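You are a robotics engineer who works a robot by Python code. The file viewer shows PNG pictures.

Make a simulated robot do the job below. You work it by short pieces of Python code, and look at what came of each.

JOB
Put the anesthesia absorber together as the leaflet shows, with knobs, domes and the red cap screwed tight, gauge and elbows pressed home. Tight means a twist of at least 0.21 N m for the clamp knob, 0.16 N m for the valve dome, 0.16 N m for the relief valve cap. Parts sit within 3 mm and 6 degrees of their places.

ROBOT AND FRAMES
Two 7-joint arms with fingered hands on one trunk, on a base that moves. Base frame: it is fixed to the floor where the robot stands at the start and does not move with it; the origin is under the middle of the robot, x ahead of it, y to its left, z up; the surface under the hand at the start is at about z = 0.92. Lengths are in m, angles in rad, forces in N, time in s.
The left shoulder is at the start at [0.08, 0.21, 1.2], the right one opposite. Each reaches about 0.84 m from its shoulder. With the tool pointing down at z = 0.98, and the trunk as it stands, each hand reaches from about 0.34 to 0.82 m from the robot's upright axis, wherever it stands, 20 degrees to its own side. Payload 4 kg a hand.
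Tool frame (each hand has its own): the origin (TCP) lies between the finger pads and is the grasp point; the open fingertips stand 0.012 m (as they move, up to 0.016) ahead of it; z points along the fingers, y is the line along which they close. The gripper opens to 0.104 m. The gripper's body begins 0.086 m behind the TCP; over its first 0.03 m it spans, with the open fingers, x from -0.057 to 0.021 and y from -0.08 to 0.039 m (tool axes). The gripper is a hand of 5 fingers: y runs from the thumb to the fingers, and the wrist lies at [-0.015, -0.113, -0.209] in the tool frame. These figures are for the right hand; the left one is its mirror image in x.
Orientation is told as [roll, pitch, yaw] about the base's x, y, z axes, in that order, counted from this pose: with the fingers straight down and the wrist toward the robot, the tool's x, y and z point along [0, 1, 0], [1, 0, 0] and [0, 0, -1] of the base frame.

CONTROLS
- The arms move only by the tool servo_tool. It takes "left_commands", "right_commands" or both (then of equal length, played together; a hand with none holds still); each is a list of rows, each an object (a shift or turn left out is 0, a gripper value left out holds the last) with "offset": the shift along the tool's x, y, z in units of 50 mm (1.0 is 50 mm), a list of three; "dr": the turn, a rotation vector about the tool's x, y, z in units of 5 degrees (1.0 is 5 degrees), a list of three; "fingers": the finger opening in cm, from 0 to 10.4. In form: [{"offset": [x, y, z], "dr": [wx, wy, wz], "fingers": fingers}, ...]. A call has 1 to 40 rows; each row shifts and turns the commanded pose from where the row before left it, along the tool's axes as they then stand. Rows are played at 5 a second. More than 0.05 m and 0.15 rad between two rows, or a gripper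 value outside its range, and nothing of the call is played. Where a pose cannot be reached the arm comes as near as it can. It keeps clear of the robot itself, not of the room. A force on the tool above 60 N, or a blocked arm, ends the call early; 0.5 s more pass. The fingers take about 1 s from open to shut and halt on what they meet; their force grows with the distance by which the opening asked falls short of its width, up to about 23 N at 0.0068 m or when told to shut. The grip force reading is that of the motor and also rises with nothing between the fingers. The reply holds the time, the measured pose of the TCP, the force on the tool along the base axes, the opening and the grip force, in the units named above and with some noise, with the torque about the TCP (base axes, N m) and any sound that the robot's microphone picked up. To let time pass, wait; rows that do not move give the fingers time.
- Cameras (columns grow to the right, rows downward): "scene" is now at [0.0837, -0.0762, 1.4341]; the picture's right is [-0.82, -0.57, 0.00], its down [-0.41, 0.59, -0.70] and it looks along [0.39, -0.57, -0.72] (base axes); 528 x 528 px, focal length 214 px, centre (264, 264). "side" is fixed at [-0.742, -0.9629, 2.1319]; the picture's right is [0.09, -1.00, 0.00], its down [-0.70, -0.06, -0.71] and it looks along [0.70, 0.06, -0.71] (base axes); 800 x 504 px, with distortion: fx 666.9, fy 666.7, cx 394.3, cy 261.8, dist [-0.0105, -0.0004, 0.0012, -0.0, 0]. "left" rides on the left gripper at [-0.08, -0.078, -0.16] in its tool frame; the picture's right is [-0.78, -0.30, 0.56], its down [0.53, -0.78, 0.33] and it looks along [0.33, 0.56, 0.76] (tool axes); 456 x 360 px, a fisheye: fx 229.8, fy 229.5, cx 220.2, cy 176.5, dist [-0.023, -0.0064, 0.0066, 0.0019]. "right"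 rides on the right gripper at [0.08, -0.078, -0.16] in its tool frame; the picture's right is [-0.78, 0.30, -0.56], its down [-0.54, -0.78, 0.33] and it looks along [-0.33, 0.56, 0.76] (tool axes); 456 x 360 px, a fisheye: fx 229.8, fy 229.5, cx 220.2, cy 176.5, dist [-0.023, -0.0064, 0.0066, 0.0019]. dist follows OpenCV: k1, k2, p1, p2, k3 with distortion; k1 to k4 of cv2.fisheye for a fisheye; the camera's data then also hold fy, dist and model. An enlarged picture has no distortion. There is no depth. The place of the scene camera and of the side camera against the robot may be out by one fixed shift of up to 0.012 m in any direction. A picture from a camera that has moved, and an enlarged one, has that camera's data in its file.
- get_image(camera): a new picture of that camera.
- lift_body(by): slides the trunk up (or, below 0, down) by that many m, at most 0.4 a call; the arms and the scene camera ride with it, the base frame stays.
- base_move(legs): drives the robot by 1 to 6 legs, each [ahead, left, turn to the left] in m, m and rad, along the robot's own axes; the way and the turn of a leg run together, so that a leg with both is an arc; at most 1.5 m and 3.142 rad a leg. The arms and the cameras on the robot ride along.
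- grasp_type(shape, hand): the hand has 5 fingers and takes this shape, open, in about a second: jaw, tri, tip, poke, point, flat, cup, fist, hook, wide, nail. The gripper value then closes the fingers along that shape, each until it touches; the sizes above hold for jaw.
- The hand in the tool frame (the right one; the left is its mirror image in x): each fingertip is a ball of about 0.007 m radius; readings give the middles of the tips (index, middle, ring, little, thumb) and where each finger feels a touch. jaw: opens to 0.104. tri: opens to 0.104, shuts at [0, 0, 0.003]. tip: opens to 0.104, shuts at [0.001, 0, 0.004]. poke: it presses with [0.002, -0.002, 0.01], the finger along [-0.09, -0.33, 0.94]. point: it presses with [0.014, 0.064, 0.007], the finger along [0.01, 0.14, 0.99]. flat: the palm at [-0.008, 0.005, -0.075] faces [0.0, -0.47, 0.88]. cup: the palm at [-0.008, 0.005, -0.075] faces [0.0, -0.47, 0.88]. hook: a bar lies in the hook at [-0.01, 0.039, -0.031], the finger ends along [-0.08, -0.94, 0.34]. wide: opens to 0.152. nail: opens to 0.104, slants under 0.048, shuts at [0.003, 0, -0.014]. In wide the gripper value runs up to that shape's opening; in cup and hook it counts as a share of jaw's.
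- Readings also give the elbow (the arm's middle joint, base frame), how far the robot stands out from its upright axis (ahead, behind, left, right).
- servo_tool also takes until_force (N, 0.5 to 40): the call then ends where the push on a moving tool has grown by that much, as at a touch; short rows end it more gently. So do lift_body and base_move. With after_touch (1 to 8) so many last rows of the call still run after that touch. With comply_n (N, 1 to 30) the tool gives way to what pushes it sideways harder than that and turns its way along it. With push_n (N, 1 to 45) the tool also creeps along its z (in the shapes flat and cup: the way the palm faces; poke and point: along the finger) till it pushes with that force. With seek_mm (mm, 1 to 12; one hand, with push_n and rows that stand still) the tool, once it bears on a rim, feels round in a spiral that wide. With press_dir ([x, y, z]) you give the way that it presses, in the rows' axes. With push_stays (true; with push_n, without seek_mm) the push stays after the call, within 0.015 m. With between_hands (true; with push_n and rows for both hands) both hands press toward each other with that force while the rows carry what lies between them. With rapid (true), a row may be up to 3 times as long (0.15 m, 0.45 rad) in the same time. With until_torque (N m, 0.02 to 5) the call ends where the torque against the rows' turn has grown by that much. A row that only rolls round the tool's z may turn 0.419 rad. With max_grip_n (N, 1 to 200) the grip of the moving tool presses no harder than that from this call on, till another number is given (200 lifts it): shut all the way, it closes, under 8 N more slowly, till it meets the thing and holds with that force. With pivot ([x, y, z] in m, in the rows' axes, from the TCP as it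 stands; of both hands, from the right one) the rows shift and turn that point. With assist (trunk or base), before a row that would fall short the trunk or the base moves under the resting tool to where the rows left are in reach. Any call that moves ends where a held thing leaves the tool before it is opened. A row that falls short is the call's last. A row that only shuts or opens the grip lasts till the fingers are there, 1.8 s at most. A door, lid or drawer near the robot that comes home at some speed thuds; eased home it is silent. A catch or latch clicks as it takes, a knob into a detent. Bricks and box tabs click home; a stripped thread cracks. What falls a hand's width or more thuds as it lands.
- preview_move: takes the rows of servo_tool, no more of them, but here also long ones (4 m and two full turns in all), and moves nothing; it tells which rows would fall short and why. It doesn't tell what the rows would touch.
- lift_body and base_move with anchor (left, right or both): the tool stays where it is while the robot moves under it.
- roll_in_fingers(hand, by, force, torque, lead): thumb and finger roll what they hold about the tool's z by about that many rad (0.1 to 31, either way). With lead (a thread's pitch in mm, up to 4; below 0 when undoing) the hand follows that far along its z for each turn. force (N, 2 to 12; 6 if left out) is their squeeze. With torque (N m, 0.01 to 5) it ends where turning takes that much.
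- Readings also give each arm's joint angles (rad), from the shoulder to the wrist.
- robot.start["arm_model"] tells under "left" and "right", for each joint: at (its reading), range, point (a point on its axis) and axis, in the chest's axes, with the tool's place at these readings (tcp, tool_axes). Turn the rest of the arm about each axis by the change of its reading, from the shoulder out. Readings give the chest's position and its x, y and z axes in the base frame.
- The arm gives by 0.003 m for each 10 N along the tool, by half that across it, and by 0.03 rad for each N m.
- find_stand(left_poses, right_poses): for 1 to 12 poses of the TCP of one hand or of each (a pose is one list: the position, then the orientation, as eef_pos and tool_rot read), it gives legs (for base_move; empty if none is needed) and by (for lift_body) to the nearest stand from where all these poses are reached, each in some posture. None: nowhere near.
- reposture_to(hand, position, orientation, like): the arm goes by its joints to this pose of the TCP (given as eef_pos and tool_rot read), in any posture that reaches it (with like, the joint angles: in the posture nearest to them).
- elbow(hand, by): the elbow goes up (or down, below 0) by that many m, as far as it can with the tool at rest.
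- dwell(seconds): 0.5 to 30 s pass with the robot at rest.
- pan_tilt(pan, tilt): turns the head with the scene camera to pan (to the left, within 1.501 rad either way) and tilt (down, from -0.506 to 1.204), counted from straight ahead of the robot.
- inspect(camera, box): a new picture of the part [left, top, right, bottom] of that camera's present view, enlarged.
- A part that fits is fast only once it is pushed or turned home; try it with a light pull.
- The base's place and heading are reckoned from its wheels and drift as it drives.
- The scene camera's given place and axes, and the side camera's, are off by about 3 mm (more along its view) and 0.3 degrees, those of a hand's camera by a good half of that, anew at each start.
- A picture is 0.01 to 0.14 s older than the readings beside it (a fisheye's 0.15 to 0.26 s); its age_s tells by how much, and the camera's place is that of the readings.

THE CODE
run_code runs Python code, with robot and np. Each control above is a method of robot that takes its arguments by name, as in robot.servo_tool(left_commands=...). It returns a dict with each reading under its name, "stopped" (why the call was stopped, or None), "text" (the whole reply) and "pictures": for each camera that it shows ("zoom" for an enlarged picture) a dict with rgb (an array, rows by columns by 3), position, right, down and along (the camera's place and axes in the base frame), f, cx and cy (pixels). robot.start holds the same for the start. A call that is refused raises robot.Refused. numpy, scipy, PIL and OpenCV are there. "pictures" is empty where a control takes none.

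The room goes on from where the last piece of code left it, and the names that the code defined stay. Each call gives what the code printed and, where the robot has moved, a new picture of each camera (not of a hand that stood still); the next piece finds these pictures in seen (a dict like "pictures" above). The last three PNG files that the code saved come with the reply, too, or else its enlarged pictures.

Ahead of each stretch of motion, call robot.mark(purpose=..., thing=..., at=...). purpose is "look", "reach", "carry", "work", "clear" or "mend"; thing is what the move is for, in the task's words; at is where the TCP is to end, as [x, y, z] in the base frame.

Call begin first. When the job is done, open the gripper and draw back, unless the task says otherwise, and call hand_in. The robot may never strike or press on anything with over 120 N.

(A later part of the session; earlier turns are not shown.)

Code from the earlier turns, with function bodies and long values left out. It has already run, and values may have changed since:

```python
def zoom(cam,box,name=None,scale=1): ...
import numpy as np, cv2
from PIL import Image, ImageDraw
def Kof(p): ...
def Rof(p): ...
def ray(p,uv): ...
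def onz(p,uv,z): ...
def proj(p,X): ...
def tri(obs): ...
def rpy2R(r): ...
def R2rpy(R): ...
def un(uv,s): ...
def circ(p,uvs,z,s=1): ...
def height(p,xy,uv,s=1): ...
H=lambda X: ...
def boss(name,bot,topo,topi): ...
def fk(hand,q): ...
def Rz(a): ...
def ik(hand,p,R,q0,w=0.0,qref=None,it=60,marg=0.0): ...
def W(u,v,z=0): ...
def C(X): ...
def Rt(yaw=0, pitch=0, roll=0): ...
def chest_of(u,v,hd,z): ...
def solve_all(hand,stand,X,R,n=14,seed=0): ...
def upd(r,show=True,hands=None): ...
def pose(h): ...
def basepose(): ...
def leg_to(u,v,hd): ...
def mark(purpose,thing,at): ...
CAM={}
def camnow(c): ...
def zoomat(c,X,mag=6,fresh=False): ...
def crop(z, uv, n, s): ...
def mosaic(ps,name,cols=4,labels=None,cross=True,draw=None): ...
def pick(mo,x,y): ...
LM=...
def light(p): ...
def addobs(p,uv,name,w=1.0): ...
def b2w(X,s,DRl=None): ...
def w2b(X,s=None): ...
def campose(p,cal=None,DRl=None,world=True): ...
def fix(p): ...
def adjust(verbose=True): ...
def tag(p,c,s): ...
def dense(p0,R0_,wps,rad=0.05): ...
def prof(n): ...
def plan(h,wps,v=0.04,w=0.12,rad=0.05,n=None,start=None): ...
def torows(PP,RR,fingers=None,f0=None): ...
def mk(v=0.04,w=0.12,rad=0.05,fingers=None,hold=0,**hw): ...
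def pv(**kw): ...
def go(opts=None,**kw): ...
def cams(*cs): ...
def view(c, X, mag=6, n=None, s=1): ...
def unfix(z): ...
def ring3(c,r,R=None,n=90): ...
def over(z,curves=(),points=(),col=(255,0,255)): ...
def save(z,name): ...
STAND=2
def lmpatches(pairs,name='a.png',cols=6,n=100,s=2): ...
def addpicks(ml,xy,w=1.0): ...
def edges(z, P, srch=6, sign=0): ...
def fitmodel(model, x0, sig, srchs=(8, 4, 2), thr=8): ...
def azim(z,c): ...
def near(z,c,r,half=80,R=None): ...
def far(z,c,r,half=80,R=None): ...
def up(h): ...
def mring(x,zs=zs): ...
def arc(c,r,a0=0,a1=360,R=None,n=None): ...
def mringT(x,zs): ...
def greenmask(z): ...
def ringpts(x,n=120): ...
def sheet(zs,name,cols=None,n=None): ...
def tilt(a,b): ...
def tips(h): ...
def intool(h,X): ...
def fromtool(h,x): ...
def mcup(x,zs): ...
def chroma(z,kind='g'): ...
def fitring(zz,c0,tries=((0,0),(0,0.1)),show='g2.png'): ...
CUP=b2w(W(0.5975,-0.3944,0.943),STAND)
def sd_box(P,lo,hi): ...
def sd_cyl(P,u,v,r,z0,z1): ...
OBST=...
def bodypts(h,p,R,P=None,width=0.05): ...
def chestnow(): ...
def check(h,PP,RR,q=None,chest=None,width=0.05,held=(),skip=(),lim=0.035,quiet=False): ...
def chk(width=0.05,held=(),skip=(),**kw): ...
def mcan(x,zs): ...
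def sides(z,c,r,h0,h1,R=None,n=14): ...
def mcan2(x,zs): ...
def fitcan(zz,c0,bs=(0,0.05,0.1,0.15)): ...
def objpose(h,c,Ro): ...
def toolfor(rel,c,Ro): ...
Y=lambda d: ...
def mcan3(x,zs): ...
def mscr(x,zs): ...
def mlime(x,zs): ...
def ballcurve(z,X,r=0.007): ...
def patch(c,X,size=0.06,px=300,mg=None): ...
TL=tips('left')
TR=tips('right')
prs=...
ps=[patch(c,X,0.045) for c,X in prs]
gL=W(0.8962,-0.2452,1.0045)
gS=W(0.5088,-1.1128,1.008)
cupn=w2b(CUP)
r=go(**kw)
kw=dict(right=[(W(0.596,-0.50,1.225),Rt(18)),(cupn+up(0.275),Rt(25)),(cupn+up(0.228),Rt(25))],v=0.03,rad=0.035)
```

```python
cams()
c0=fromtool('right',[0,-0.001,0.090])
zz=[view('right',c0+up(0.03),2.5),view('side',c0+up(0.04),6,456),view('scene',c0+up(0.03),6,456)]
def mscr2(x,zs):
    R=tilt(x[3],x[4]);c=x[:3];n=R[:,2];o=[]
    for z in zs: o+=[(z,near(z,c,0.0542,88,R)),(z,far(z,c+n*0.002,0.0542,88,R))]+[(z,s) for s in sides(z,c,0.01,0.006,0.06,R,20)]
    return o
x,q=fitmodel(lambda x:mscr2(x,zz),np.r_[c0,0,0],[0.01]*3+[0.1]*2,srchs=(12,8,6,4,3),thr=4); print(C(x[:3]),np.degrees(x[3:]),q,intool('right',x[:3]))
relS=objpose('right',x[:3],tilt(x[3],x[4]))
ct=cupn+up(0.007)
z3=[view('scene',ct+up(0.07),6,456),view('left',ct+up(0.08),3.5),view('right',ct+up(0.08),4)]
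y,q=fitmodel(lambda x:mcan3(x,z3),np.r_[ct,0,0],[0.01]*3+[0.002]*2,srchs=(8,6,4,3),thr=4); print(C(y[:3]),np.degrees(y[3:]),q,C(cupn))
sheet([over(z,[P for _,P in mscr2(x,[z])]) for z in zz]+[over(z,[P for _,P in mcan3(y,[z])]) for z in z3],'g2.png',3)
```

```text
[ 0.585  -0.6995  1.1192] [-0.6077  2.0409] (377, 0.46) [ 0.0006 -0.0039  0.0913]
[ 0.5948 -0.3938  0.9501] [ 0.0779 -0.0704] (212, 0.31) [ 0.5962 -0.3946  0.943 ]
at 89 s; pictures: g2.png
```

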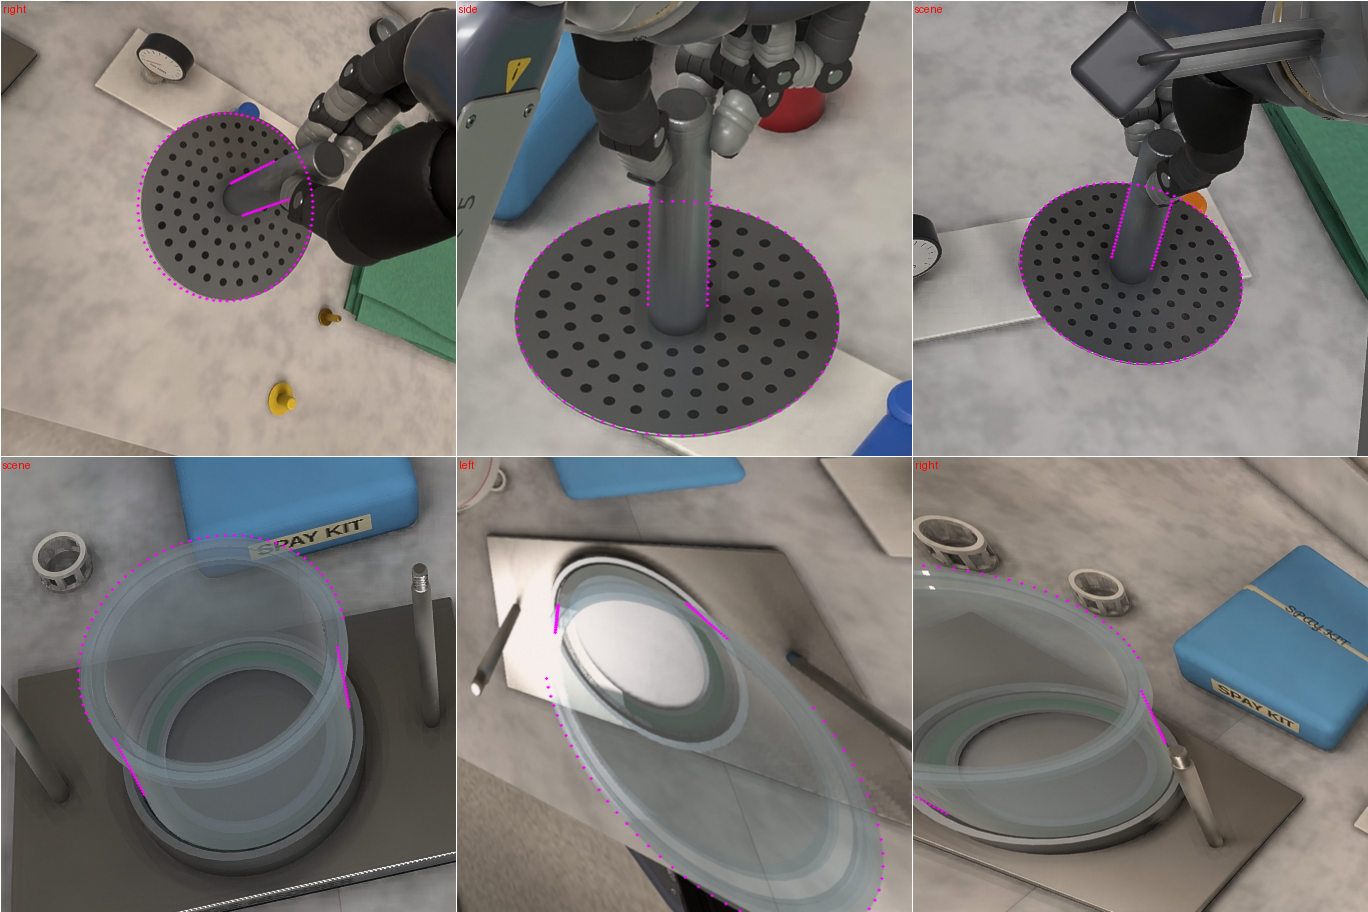

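```python
def cupnow(): 
    c=w2b((LM['rodL']+LM['rodR'])/2); c[2]=0.943; return c
cupn=W(0.5945,-0.3937,0.943)
wp=[toolfor(relS,W(0.594,-0.50,1.135),Y(18)),toolfor(relS,cupn+up(0.185),Y(25)),toolfor(relS,cupn+up(0.135),Y(25))]
mark('carry','screen',wp[-1][0])
r=go(right=wp,v=0.03,rad=0.035,hold=1)
cams(); c0=fromtool('right',relS[0])
zz=[view('right',c0,2.5),view('left',c0,3.5),view('scene',c0,6,456),view('side',c0,6,456)]
x,q=fitmodel(lambda x:mscr2(x,zz[:3]),np.r_[c0,0,0],[0.01]*3+[0.1]*2,srchs=(8,6,4,3),thr=4); print(C(x[:3]),np.degrees(x[3:]),q,intool('right',x[:3]))
y,q=fitmodel(lambda x:mcan3(x,zz[:3]),np.r_[cupn+up(0.007),0,0],[0.01,0.01,0.0005]+[0.002]*2,srchs=(6,4,3),thr=4); print(C(y[:3]),np.degrees(y[3:]),q,C(cupn))
sheet([over(over(z,[P for _,P in mscr2(x,[z])]),[P for _,P in mcan3(y,[z])],col=(0,255,255)) for z in zz],'g2.png',2)
```

```text
t=92.5 stopped=None
 right uvz=[ 0.5959 -0.3933  1.1679] rpy=[ 0.4 -2.  25.3] w=0.0112 gf=23.1 F=[0.1, -0.2, -1.6] T=[0.01, 0.0, 0.0] q=[-0.35  0.52 -0.43  1.8  -0.01 -1.62  0.35] el=[ 0.356 -0.638  1.171]
 | left_touch: [[-0.0069, 0.0192, 0.0036], [0.008, 0.0168, 0.0045], -, -, [-0.0001, -0.0192, 0.0032]]
 | right_touch: [[0.0057, 0.006, 0.0033], [-0.0071, 0.0067, 0.0037], -, -, [-0.0016, -0.011, 0.0013]]
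 | right joints allow a turn about the tool's z of: [1.571, -2.793]
   right err uvz mm [ 0.2  1.4 -1.5] deg [-0.17  0.03 -0.07]
[ 0.5936 -0.3917  1.077 ] [2.6425 0.8319] (351, 0.64) [ 0.0018 -0.0045  0.0908]
[ 0.594  -0.3939  0.947 ] [-0.0293 -0.0203] (225, 0.49) [ 0.5945 -0.3937  0.943 ]
at 93 s; pictures: scene, right, side, g2.png
```

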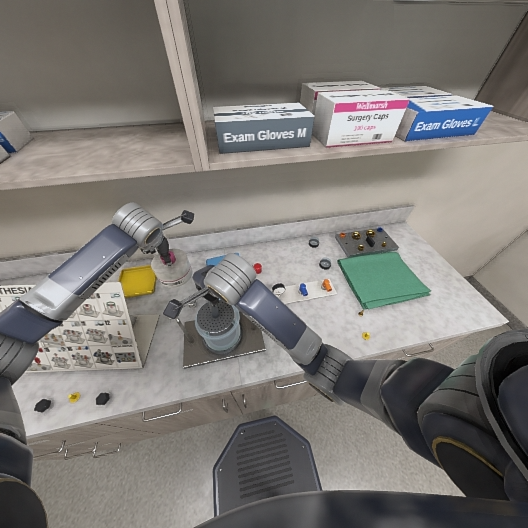

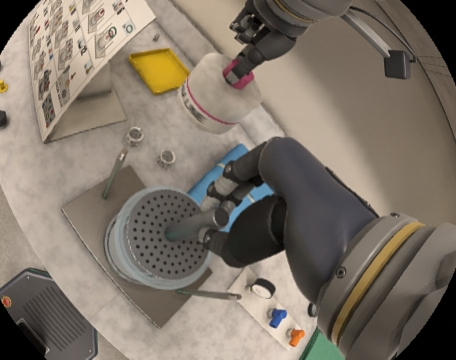

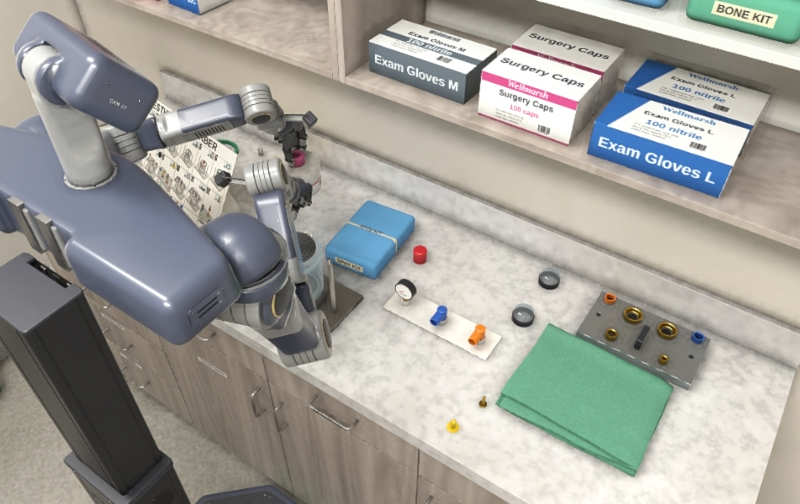

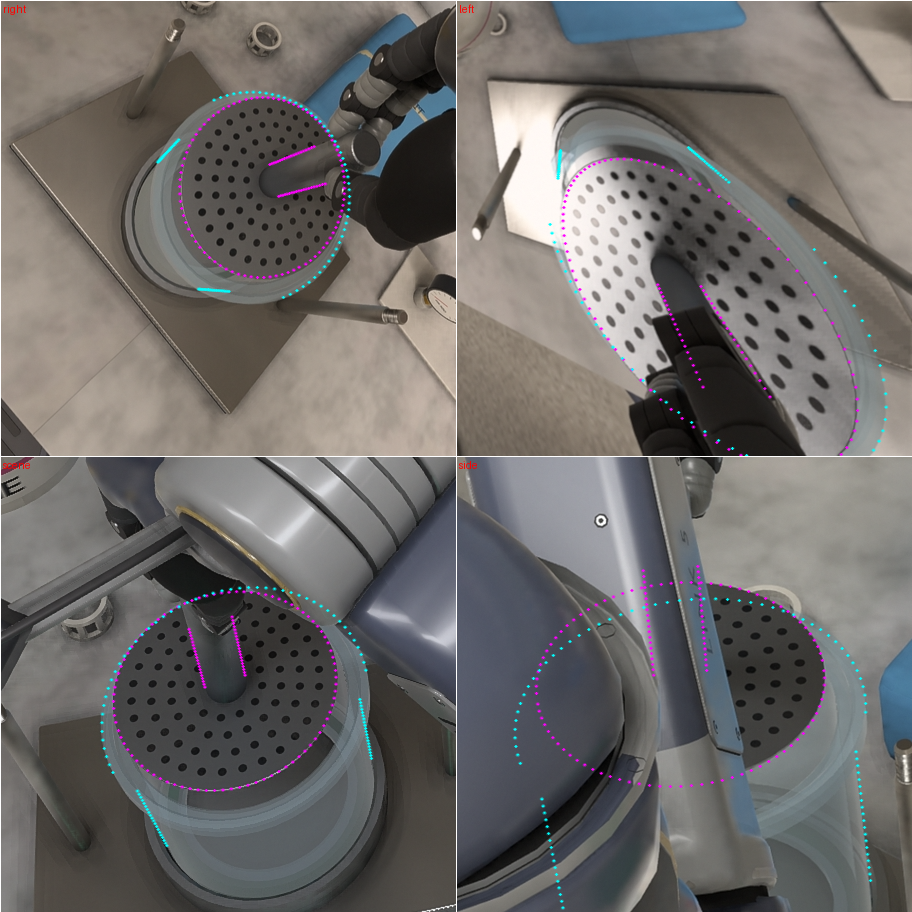

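```python
xs=np.r_[x[:3],np.radians([1.3,0.8])]
relS=objpose('right',xs[:3],tilt(xs[3],xs[4]))
cc=W(0.5943,-0.3938,0)
wp=[toolfor(relS,cc+up(1.071),Y(0)),toolfor(relS,cc+up(0.948),Y(0))]
mark('carry','screen',wp[-1][0])
r=go(opts={'until_force':3},right=wp,v=0.006,w=0.02,rad=0.003)
print(C(fromtool('right',relS[0])))
cams(); c0=fromtool('right',relS[0])
zz=[view('right',c0+up(0.03),2.2),view('left',c0+up(0.03),3.5),view('scene',c0+up(0.04),6,456)]
sheet([over(z,[P for _,P in mscr2(np.r_[c0,0,0],[z])]) for z in zz],'g2.png')
```

```text
t=98.7 stopped=stopped in row 24 (right hand): the force on the tool changed by as much as was asked; the commanded pose now lies on the row's line, as far along as the tool got
 right uvz=[ 0.5971 -0.3931  1.046 ] rpy=[-0.9 -2.3 25.3] w=0.0111 gf=22.5 F=[-0.1, -0.1, -0.2] T=[0.01, 0.01, 0.02] q=[-0.32  0.28 -0.47  1.62 -0.13 -1.23  0.37] el=[ 0.295 -0.662  1.147]
 | left_touch: [[-0.0065, 0.0189, 0.0042], [0.0085, 0.0193, 0.0038], -, -, [0.0008, -0.0184, 0.0029]]
 | right_touch: [[0.0071, 0.0063, 0.0019], [-0.0073, 0.0085, 0.0038], -, -, [-0.0005, -0.0101, 0.0029]]
 | right joints allow a turn about the tool's z of: [2.793, -3.316]
   right err uvz mm [1.8 0.3 7.1] deg [ 0.23 -0.02  0.01]
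[ 0.5962 -0.3931  0.9551]
at 99 s; pictures: scene, right, side, g2.png
```

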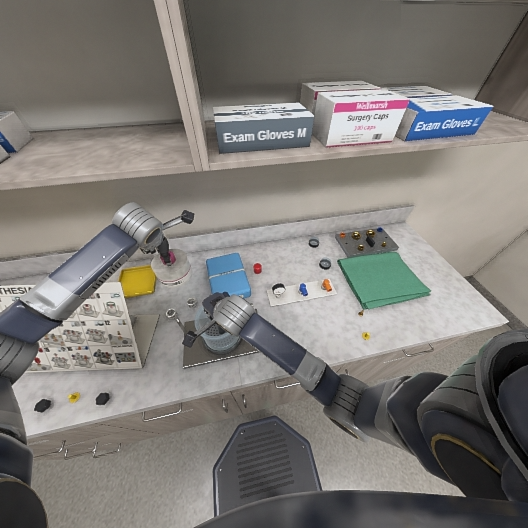

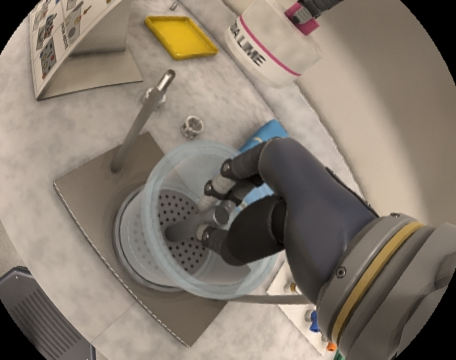

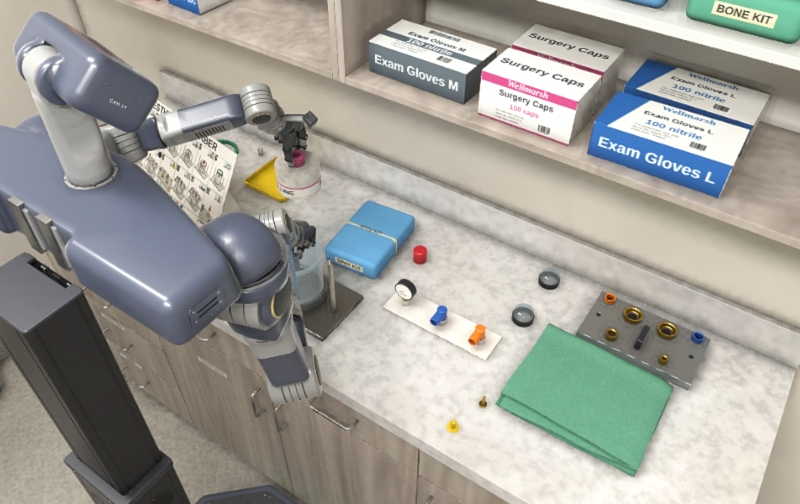

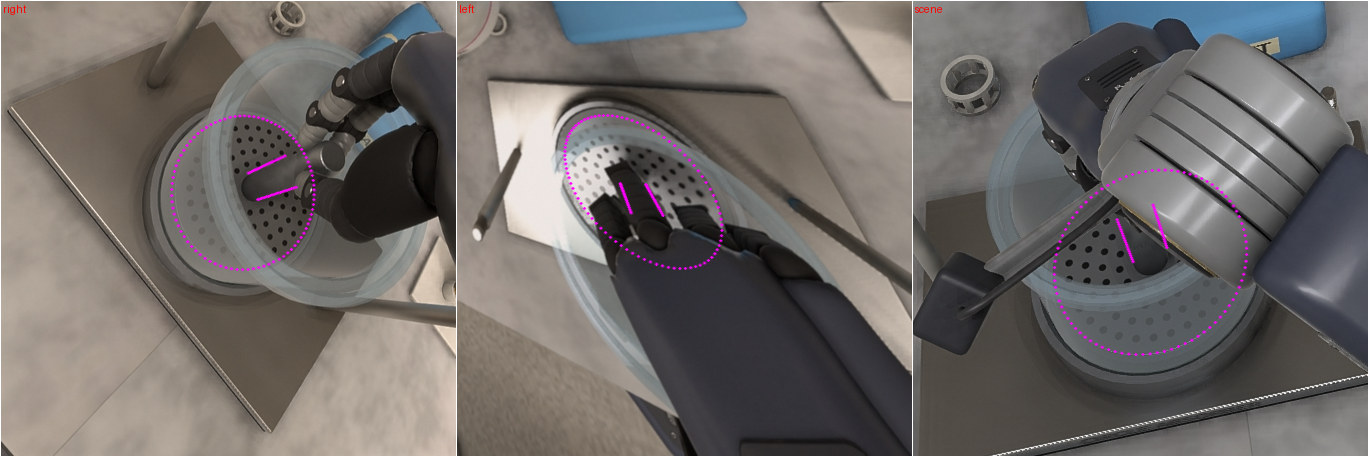

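```python
p,R=pose('right')
parkR=(W(0.555,-0.63,1.15),Rt(45))
kw=dict(right=[(p+up(0.075),R),(W(0.585,-0.46,1.16),Rt(28)),parkR],v=0.035,rad=0.03)
chk(width=0.036,**kw)
mark('clear','screen',parkR[0])
upd(robot.servo_tool(right_commands=[{'fingers':3.6}]),hands=['right'])
r=go(**kw)
cams()
def mlime2(x,zs):
    R=tilt(x[3],x[4]);c=x[:3];n=R[:,2];o=[]
    for z in zs: o+=[(z,near(z,c,0.054,75,R)),(z,far(z,c+n*0.07,0.054,85,R)),(z,far(z,c+n*0.092,0.0199,80,R)),(z,near(z,c+n*0.07,0.02,80,R))]+[(z,s) for s in sides(z,c,0.054,0.005,0.066,R,16)]
    return o
c0=fromtool('left',[0,0.0,0.0855])
zz=[view('left',c0+up(0.04),2.5),view('right',c0+up(0.04),4),view('scene',c0+up(0.04),6,456),view('side',c0+up(0.04),6,456)]
x,q=fitmodel(lambda x:mlime2(x,zz),np.r_[c0,0,0],[0.01]*3+[0.1]*2,srchs=(12,8,6,4,3),thr=4); print(C(x[:3]),np.degrees(x[3:]),q,intool('left',x[:3]))
relL=objpose('left',x[:3],tilt(x[3],x[4]))
st_=cupn+up(0.108)
ps=[patch(c,st_,0.05,456) for c in ('scene','right')]
sheet([over(z,[P for _,P in mlime2(x,[z])]) for z in zz]+[over(z,[arc(st_,0.0085)]) for z in ps],'g2.png',3)
```

```text
right rows 12 ikerr 0.0000 q_end [ 0.28  0.25 -0.1   2.08  0.57 -1.87 -0.67] elbow [ 0.283 -0.688  1.143] q6min -1.87 {('canister', 'knuckle'): (0.001, 0), ('canister', 'finger'): (-0.029, 0), ('canister', 'thumb'): (-0.031, 0)}
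t=100.3 stopped=None
 right uvz=[ 0.5969 -0.3932  1.0463] rpy=[-0.9 -2.3 25.2] w=0.0356 gf=0.1 F=[-0.1, 1.0, -0.9] T=[0.01, -0.03, 0.02] q=[-0.32  0.28 -0.47  1.62 -0.13 -1.23  0.37] el=[ 0.295 -0.662  1.147]
 | left_mean force: [-0.04, 0.1, -6.71]
 | left_touch: [[-0.0074, 0.0204, 0.0043], [0.0085, 0.0169, 0.0042], -, -, [0.0005, -0.0181, 0.0033]]
 | right_mean force: [-0.01, 0.09, 0.01]
 | right joints allow a turn about the tool's z of: [2.793, -3.316]
t=103.1 stopped=None
 right uvz=[ 0.5536 -0.6316  1.1507] rpy=[ 0.1 -0.1 45.1] w=0.0356 gf=0.1 F=[-0.6, -0.2, 0.5] T=[0.0, 0.01, 0.02] q=[ 0.27  0.23 -0.09  2.09  0.57 -1.86 -0.68] el=[ 0.272 -0.685  1.141]
 | left_touch: [[-0.0074, 0.02, 0.0039], [0.0082, 0.0173, 0.0038], -, -, [0.0003, -0.0194, 0.0031]]
 | right joints allow a turn about the tool's z of: [1.571, -3.316]
   right err uvz mm [-1.4 -1.6  0.7] deg [0.12 0.04 0.09]
[ 0.7649 -0.2717  1.0909] [0.0622 0.7992] (696, 0.53) [-0.0013  0.0001  0.089 ]
at 103 s; pictures: scene, right, side, g2.png
```

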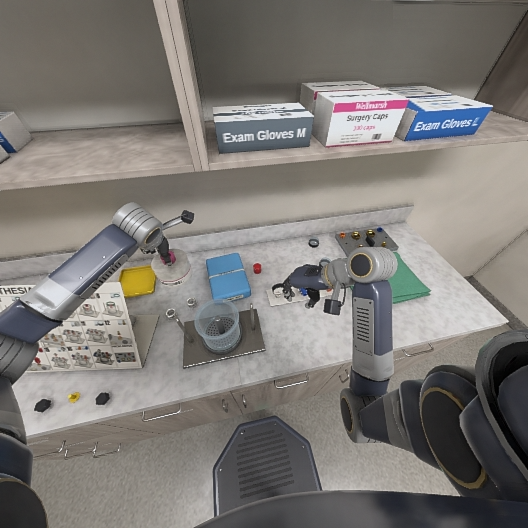

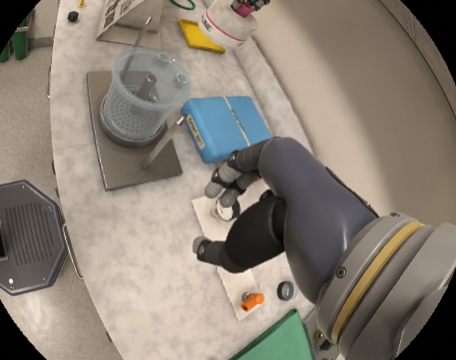

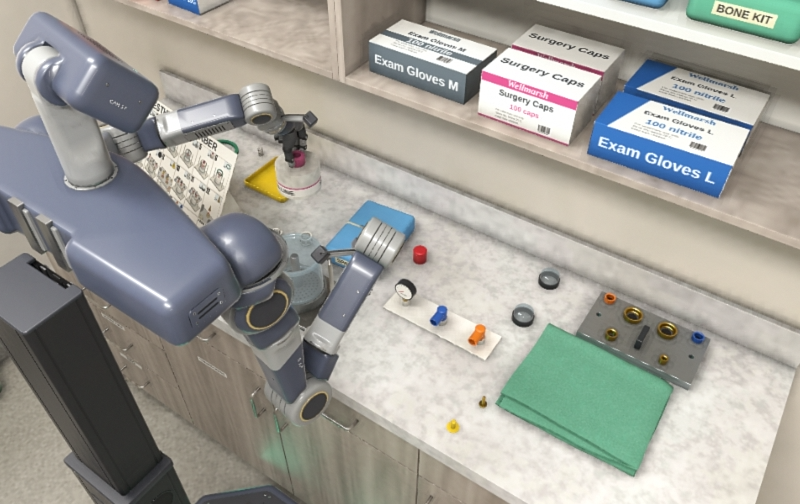

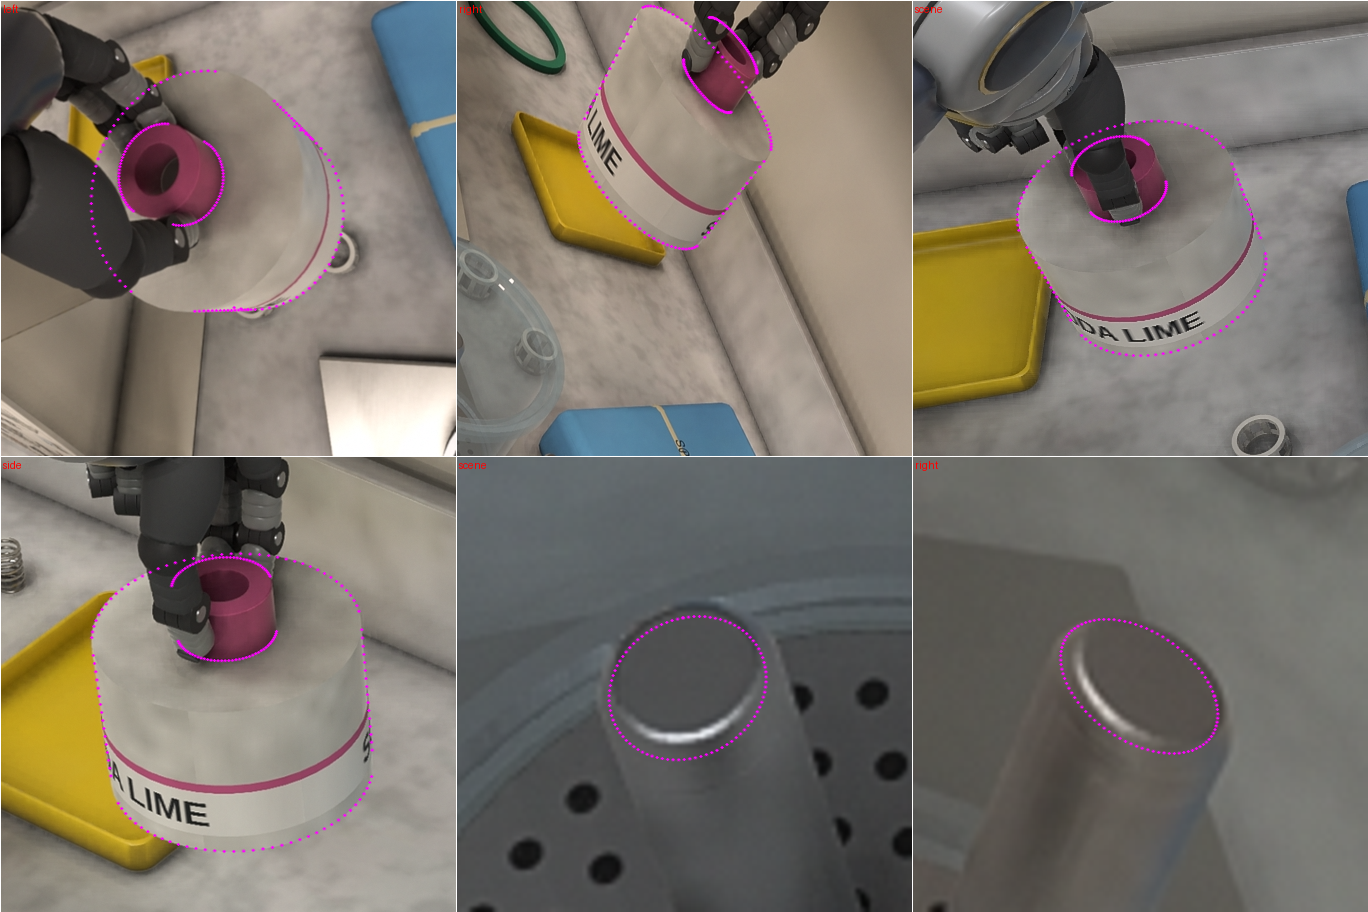

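```python
stem,e=tri([(ps[0],(686-456,674-456)),(ps[1],(1147-912,680-456))]); print(C(stem),e)
cc=W(0.595,-0.3937,0)
wp=[toolfor(relL,W(0.71,-0.37,1.10),Y(-18)),toolfor(relL,cc+up(1.097),Y(-38)),toolfor(relL,cc+up(1.076),Y(-40))]
kw=dict(left=wp,v=0.025,rad=0.035)
chk(width=0.035,held=[([0,0,0.05],0.054)],**kw)
mark('carry','soda lime',wp[-1][0])
r=go(hold=1,**kw)
cams(); c0=fromtool('left',relL[0])
zz=[view('left',c0+up(0.02),2.5),view('right',c0+up(0.0),3.5),view('scene',c0+up(0.0),6,456)]
x,q=fitmodel(lambda x:mlime2(x,zz),np.r_[c0,0,0],[0.01]*3+[0.1]*2,srchs=(8,6,4,3),thr=4); print(C(x[:3]),np.degrees(x[3:]),q,intool('left',x[:3]))
y,q=fitmodel(lambda x:mcan3(x,zz),np.r_[cupn+up(0.007),0,0],[0.01,0.01,0.0005]+[0.002]*2,srchs=(5,4,3),thr=4); print(C(y[:3]),np.degrees(y[3:]),q,C(cupn))
sheet([over(over(z,[P for _,P in mlime2(x,[z])]),[P for _,P in mcan3(y,[z])],col=(0,255,255)) for z in zz],'g2.png',3)
```

```text
[ 0.5952 -0.3938  1.0522] [0.0002, 0.0002]
left rows 12 ikerr 0.0000 q_end [ 0.76  1.07 -1.54  2.04  0.64 -1.38  0.87] elbow [ 0.411 -0.057  1.295] q6min -1.47 {('canister', 'held'): (-0.003, 12)}
t=106.1 stopped=None
 left uvz=[ 0.5947 -0.3907  1.1654] rpy=[ -1.2  -0.6 -19.6] w=0.029 gf=22.4 F=[0.9, 0.2, -6.5] T=[0.03, 0.02, 0.02] q=[ 0.77  1.05 -1.54  2.04  0.63 -1.37  0.86] el=[ 0.405 -0.057  1.29 ]
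 | left_touch: [[-0.007, 0.0202, 0.0039], [0.0078, 0.0168, 0.0036], -, -, [-0.0004, -0.0195, 0.0036]]
 | left joints allow a turn about the tool's z of: [3.665, -2.094]
   left err uvz mm [-0.2  0.1  0.4] deg [-0.28  0.08 -0.05]
[ 0.5939 -0.3954  1.077 ] [ 0.2506 -0.1257] (509, 0.79) [-0.0029 -0.0001  0.0885]
[ 0.5954 -0.3928  0.9484] [-0.0084 -0.0069] (203, 0.32) [ 0.5945 -0.3937  0.943 ]
at 106 s; pictures: scene, left, side, g2.png
```

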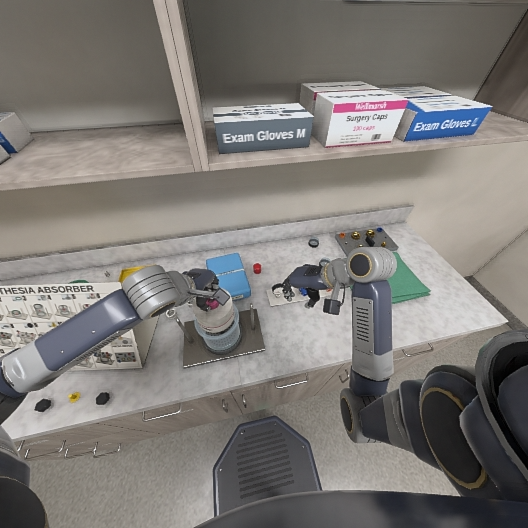

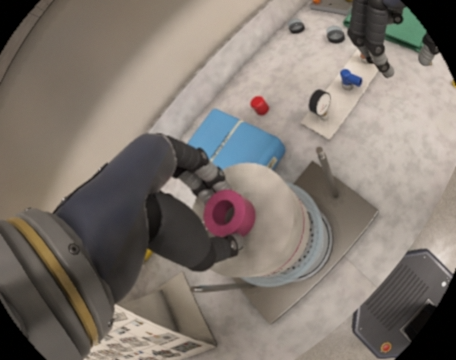

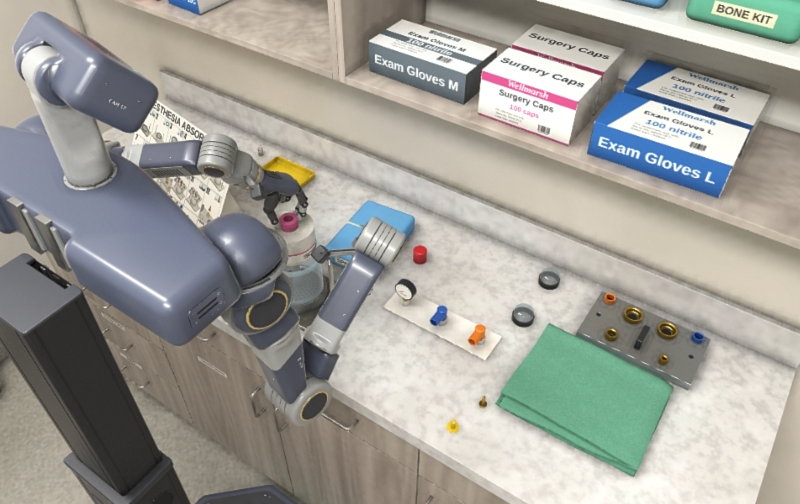

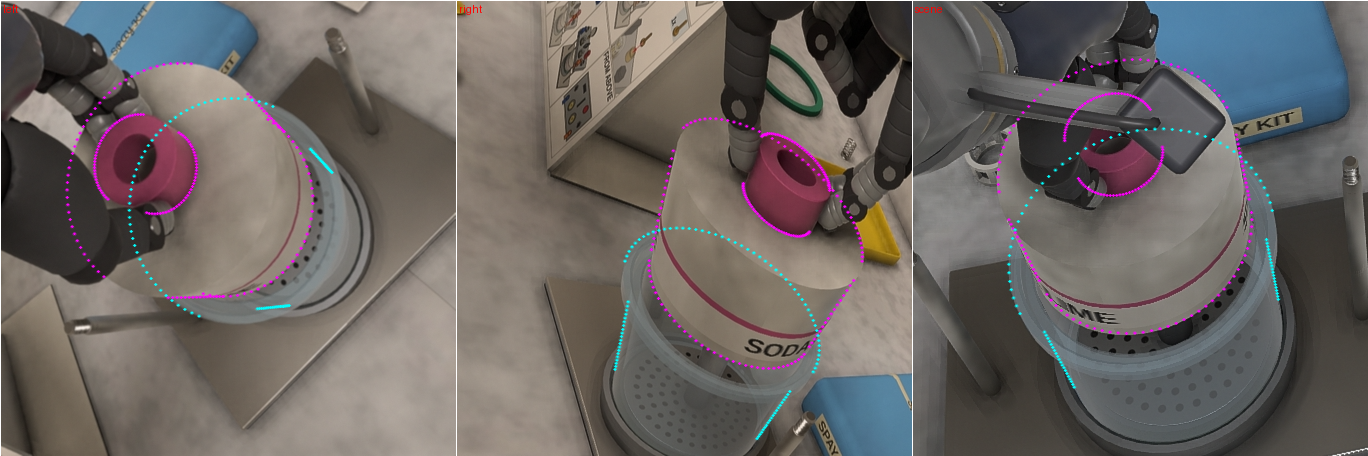

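```python
relL=objpose('left',x[:3],np.eye(3))
cc=W(0.5950,-0.3939,0)
wp=[toolfor(relL,cc+up(1.07),Y(0)),toolfor(relL,cc+up(0.95),Y(0))]
mark('carry','soda lime',wp[-1][0])
r=go(opts={'until_force':5},left=wp,v=0.006,w=0.02,rad=0.003)
print(C(fromtool('left',relL[0])))
```

```text
t=112.1 stopped=stopped in row 24 (left hand): the force on the tool changed by as much as was asked; the commanded pose now lies on the row's line, as far along as the tool got
 left uvz=[ 0.5956 -0.3893  1.0446] rpy=[ -1.2  -0.5 -19.6] w=0.0293 gf=23.0 F=[0.1, 0.0, -6.2] T=[0.03, 0.03, 0.0] q=[ 0.89  0.86 -1.86  1.85  0.35 -1.07  0.87] el=[ 0.363 -0.06   1.248]
 | left_touch: [[-0.0071, 0.0191, 0.0042], [0.0079, 0.0172, 0.0042], -, -, [0.0008, -0.0188, 0.0029]]
 | left joints allow a turn about the tool's z of: [0.698, -1.396]
   left err uvz mm [-0.3 -0.2  6.2] deg [ 0.04  0.11 -0.  ]
[ 0.5946 -0.394   0.9562]
at 112 s; pictures: scene, left, side
```

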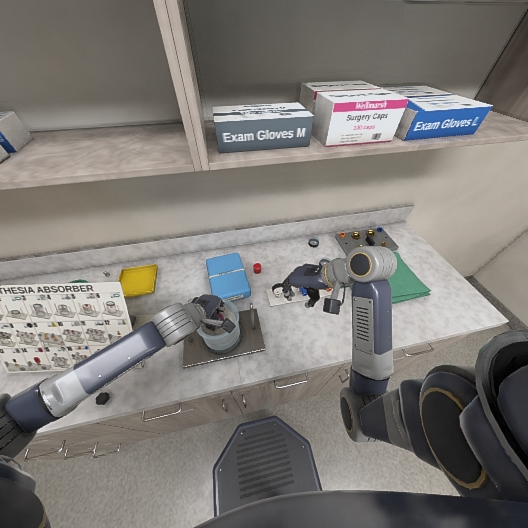

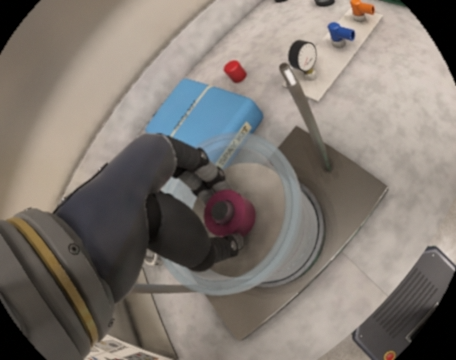

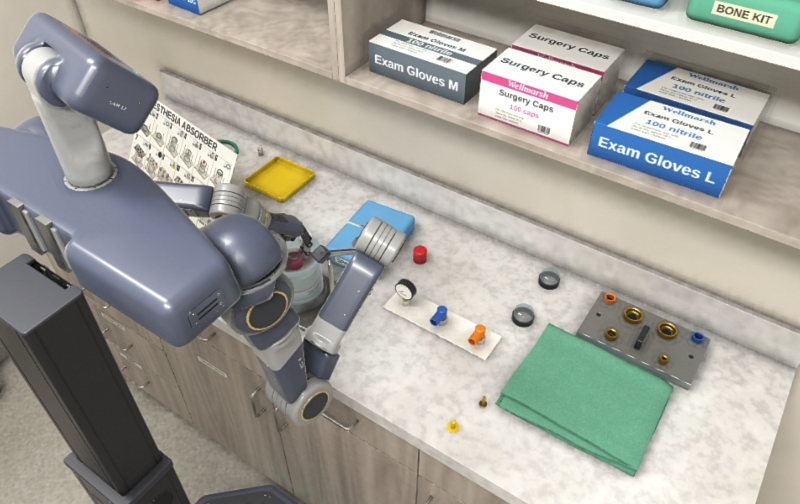

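```python
p,R=pose('left')
mark('clear','soda lime',W(0.52,-0.31,1.17))
upd(robot.servo_tool(left_commands=[{'fingers':4.9}]),hands=['left'])
kw=dict(left=[(p+up(0.07),R),(W(0.545,-0.36,1.17),Rt(-20))],v=0.03,rad=0.03)
chk(width=0.049,skip=['canister'],**kw)
r=go(**kw)
cams()
rB=W(0.905,0.195,0.926); sp=W(0.975,0.08,0.93)
zz=[view('scene',rB,6,456),view('side',rB,6,456),view('right',rB,6),view('left',cupn+up(0.1),3),patch('scene',sp,0.06,456),patch('side',sp,0.06,456)]
sheet(zz,'g2.png',3)
```

```text
t=113.6 stopped=None
 left uvz=[ 0.5951 -0.3899  1.0442] rpy=[ -0.7  -0.5 -19.5] w=0.0492 gf=0.0 F=[-0.5, 0.4, 1.4] T=[-0.01, -0.01, -0.01] q=[ 0.89  0.86 -1.86  1.85  0.34 -1.07  0.87] el=[ 0.36  -0.065  1.248]
 | left_mean force: [0.13, 0.12, -0.67]
 | left_touch: [-, [0.0108, 0.056, -0.0163], -, -, -]
 | right_mean force: [-0.09, 0.15, 0.09]
 | left joints allow a turn about the tool's z of: [0.698, -1.396]
left rows 8 ikerr 0.0000 q_end [ 0.93  1.06 -1.61  2.23  0.64 -1.43  0.87] elbow [ 0.371 -0.03   1.293] q6min -1.43 {}
t=115.7 stopped=None
 left uvz=[ 0.5445 -0.3598  1.1693] rpy=[ -0.2  -0.2 -20.1] w=0.0492 gf=0.0 F=[-0.6, -0.2, -0.3] T=[-0.01, -0.05, 0.01] q=[ 0.96  1.04 -1.63  2.24  0.62 -1.42  0.86] el=[ 0.363 -0.027  1.287]
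 | left joints allow a turn about the tool's z of: [4.014, -0.698]
   left err uvz mm [-0.5  0.2 -0.7] deg [-0.27 -0.08 -0.11]
at 116 s; pictures: scene, left, side, g2.png
```

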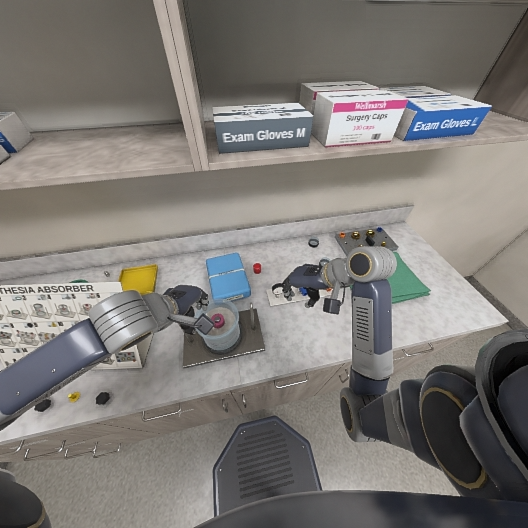

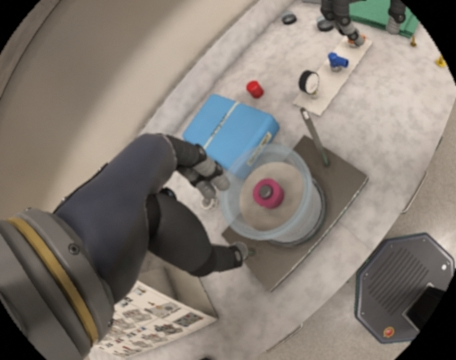

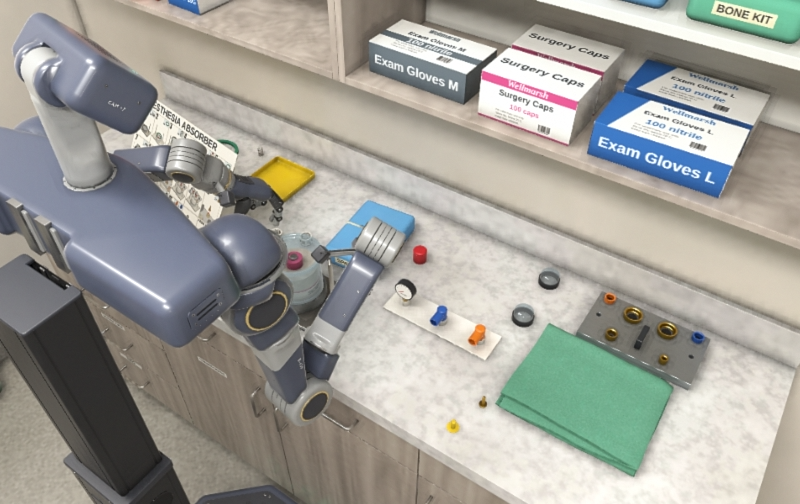

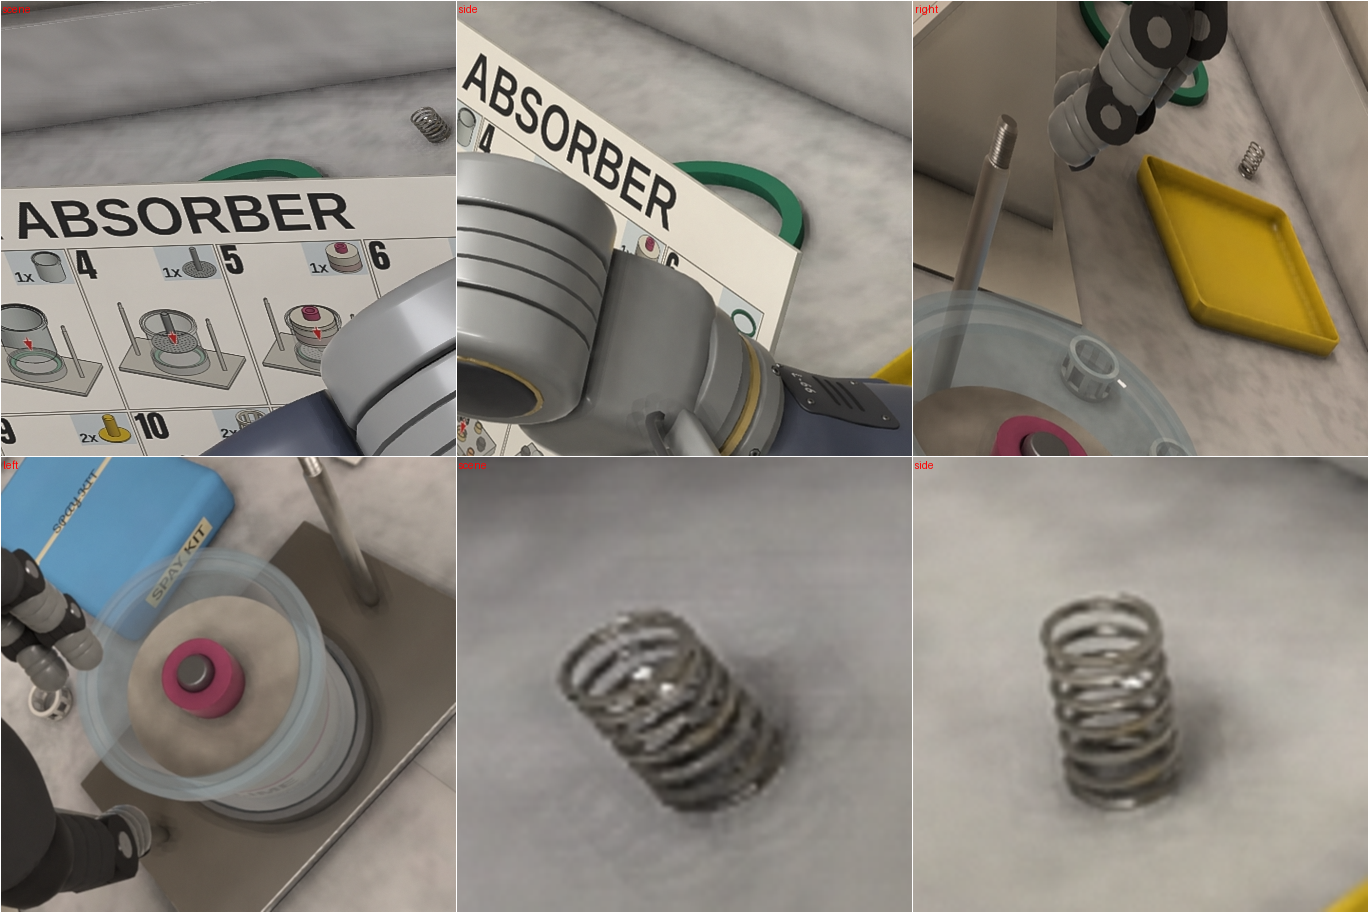

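```python
zc=zz[:2]
xr=fitring(zc,rB,tries=((0,0),),show=None); 
def mringF(x,zs): return mringT(np.r_[x[:2],0.926,0,0],zs)
xr,q=fitmodel(lambda x:mringF(x,[chroma(z) for z in zc]),rB[:2],[0.02,0.02],srchs=(25,12,6,3),thr=12); ringB=np.r_[xr,0.926]; print(C(ringB),q)
spr,e=tri([(zz[4],(626-456,660-456)),(zz[5],(1101-912,632-456))]); print(C(spr),e)
LM['spring']=b2w(spr,STAND); LM['ringB']=b2w(ringB,STAND)
mark('look','upper gasket ring',ringB)
upd(robot.pan_tilt(pan=0.75,tilt=0.8),False)
cams('scene'); Image.fromarray(CAM['scene']['rgb']).resize((1056,1056),Image.LANCZOS).save('a.png')
Image.fromarray(robot.start['pictures']['left']['rgb']).resize((912,720),Image.LANCZOS).save('b.png')
```

```text
ring [0.9013 0.1933 0.9235] [ 1.2092 -4.2851] (68, 0.25)
[0.903  0.1953 0.926 ] (63, 0.19)
[0.9703 0.0809 0.9407] [0.0001, 0.0001]
at 117 s; pictures: scene, side, a.png, b.png
```

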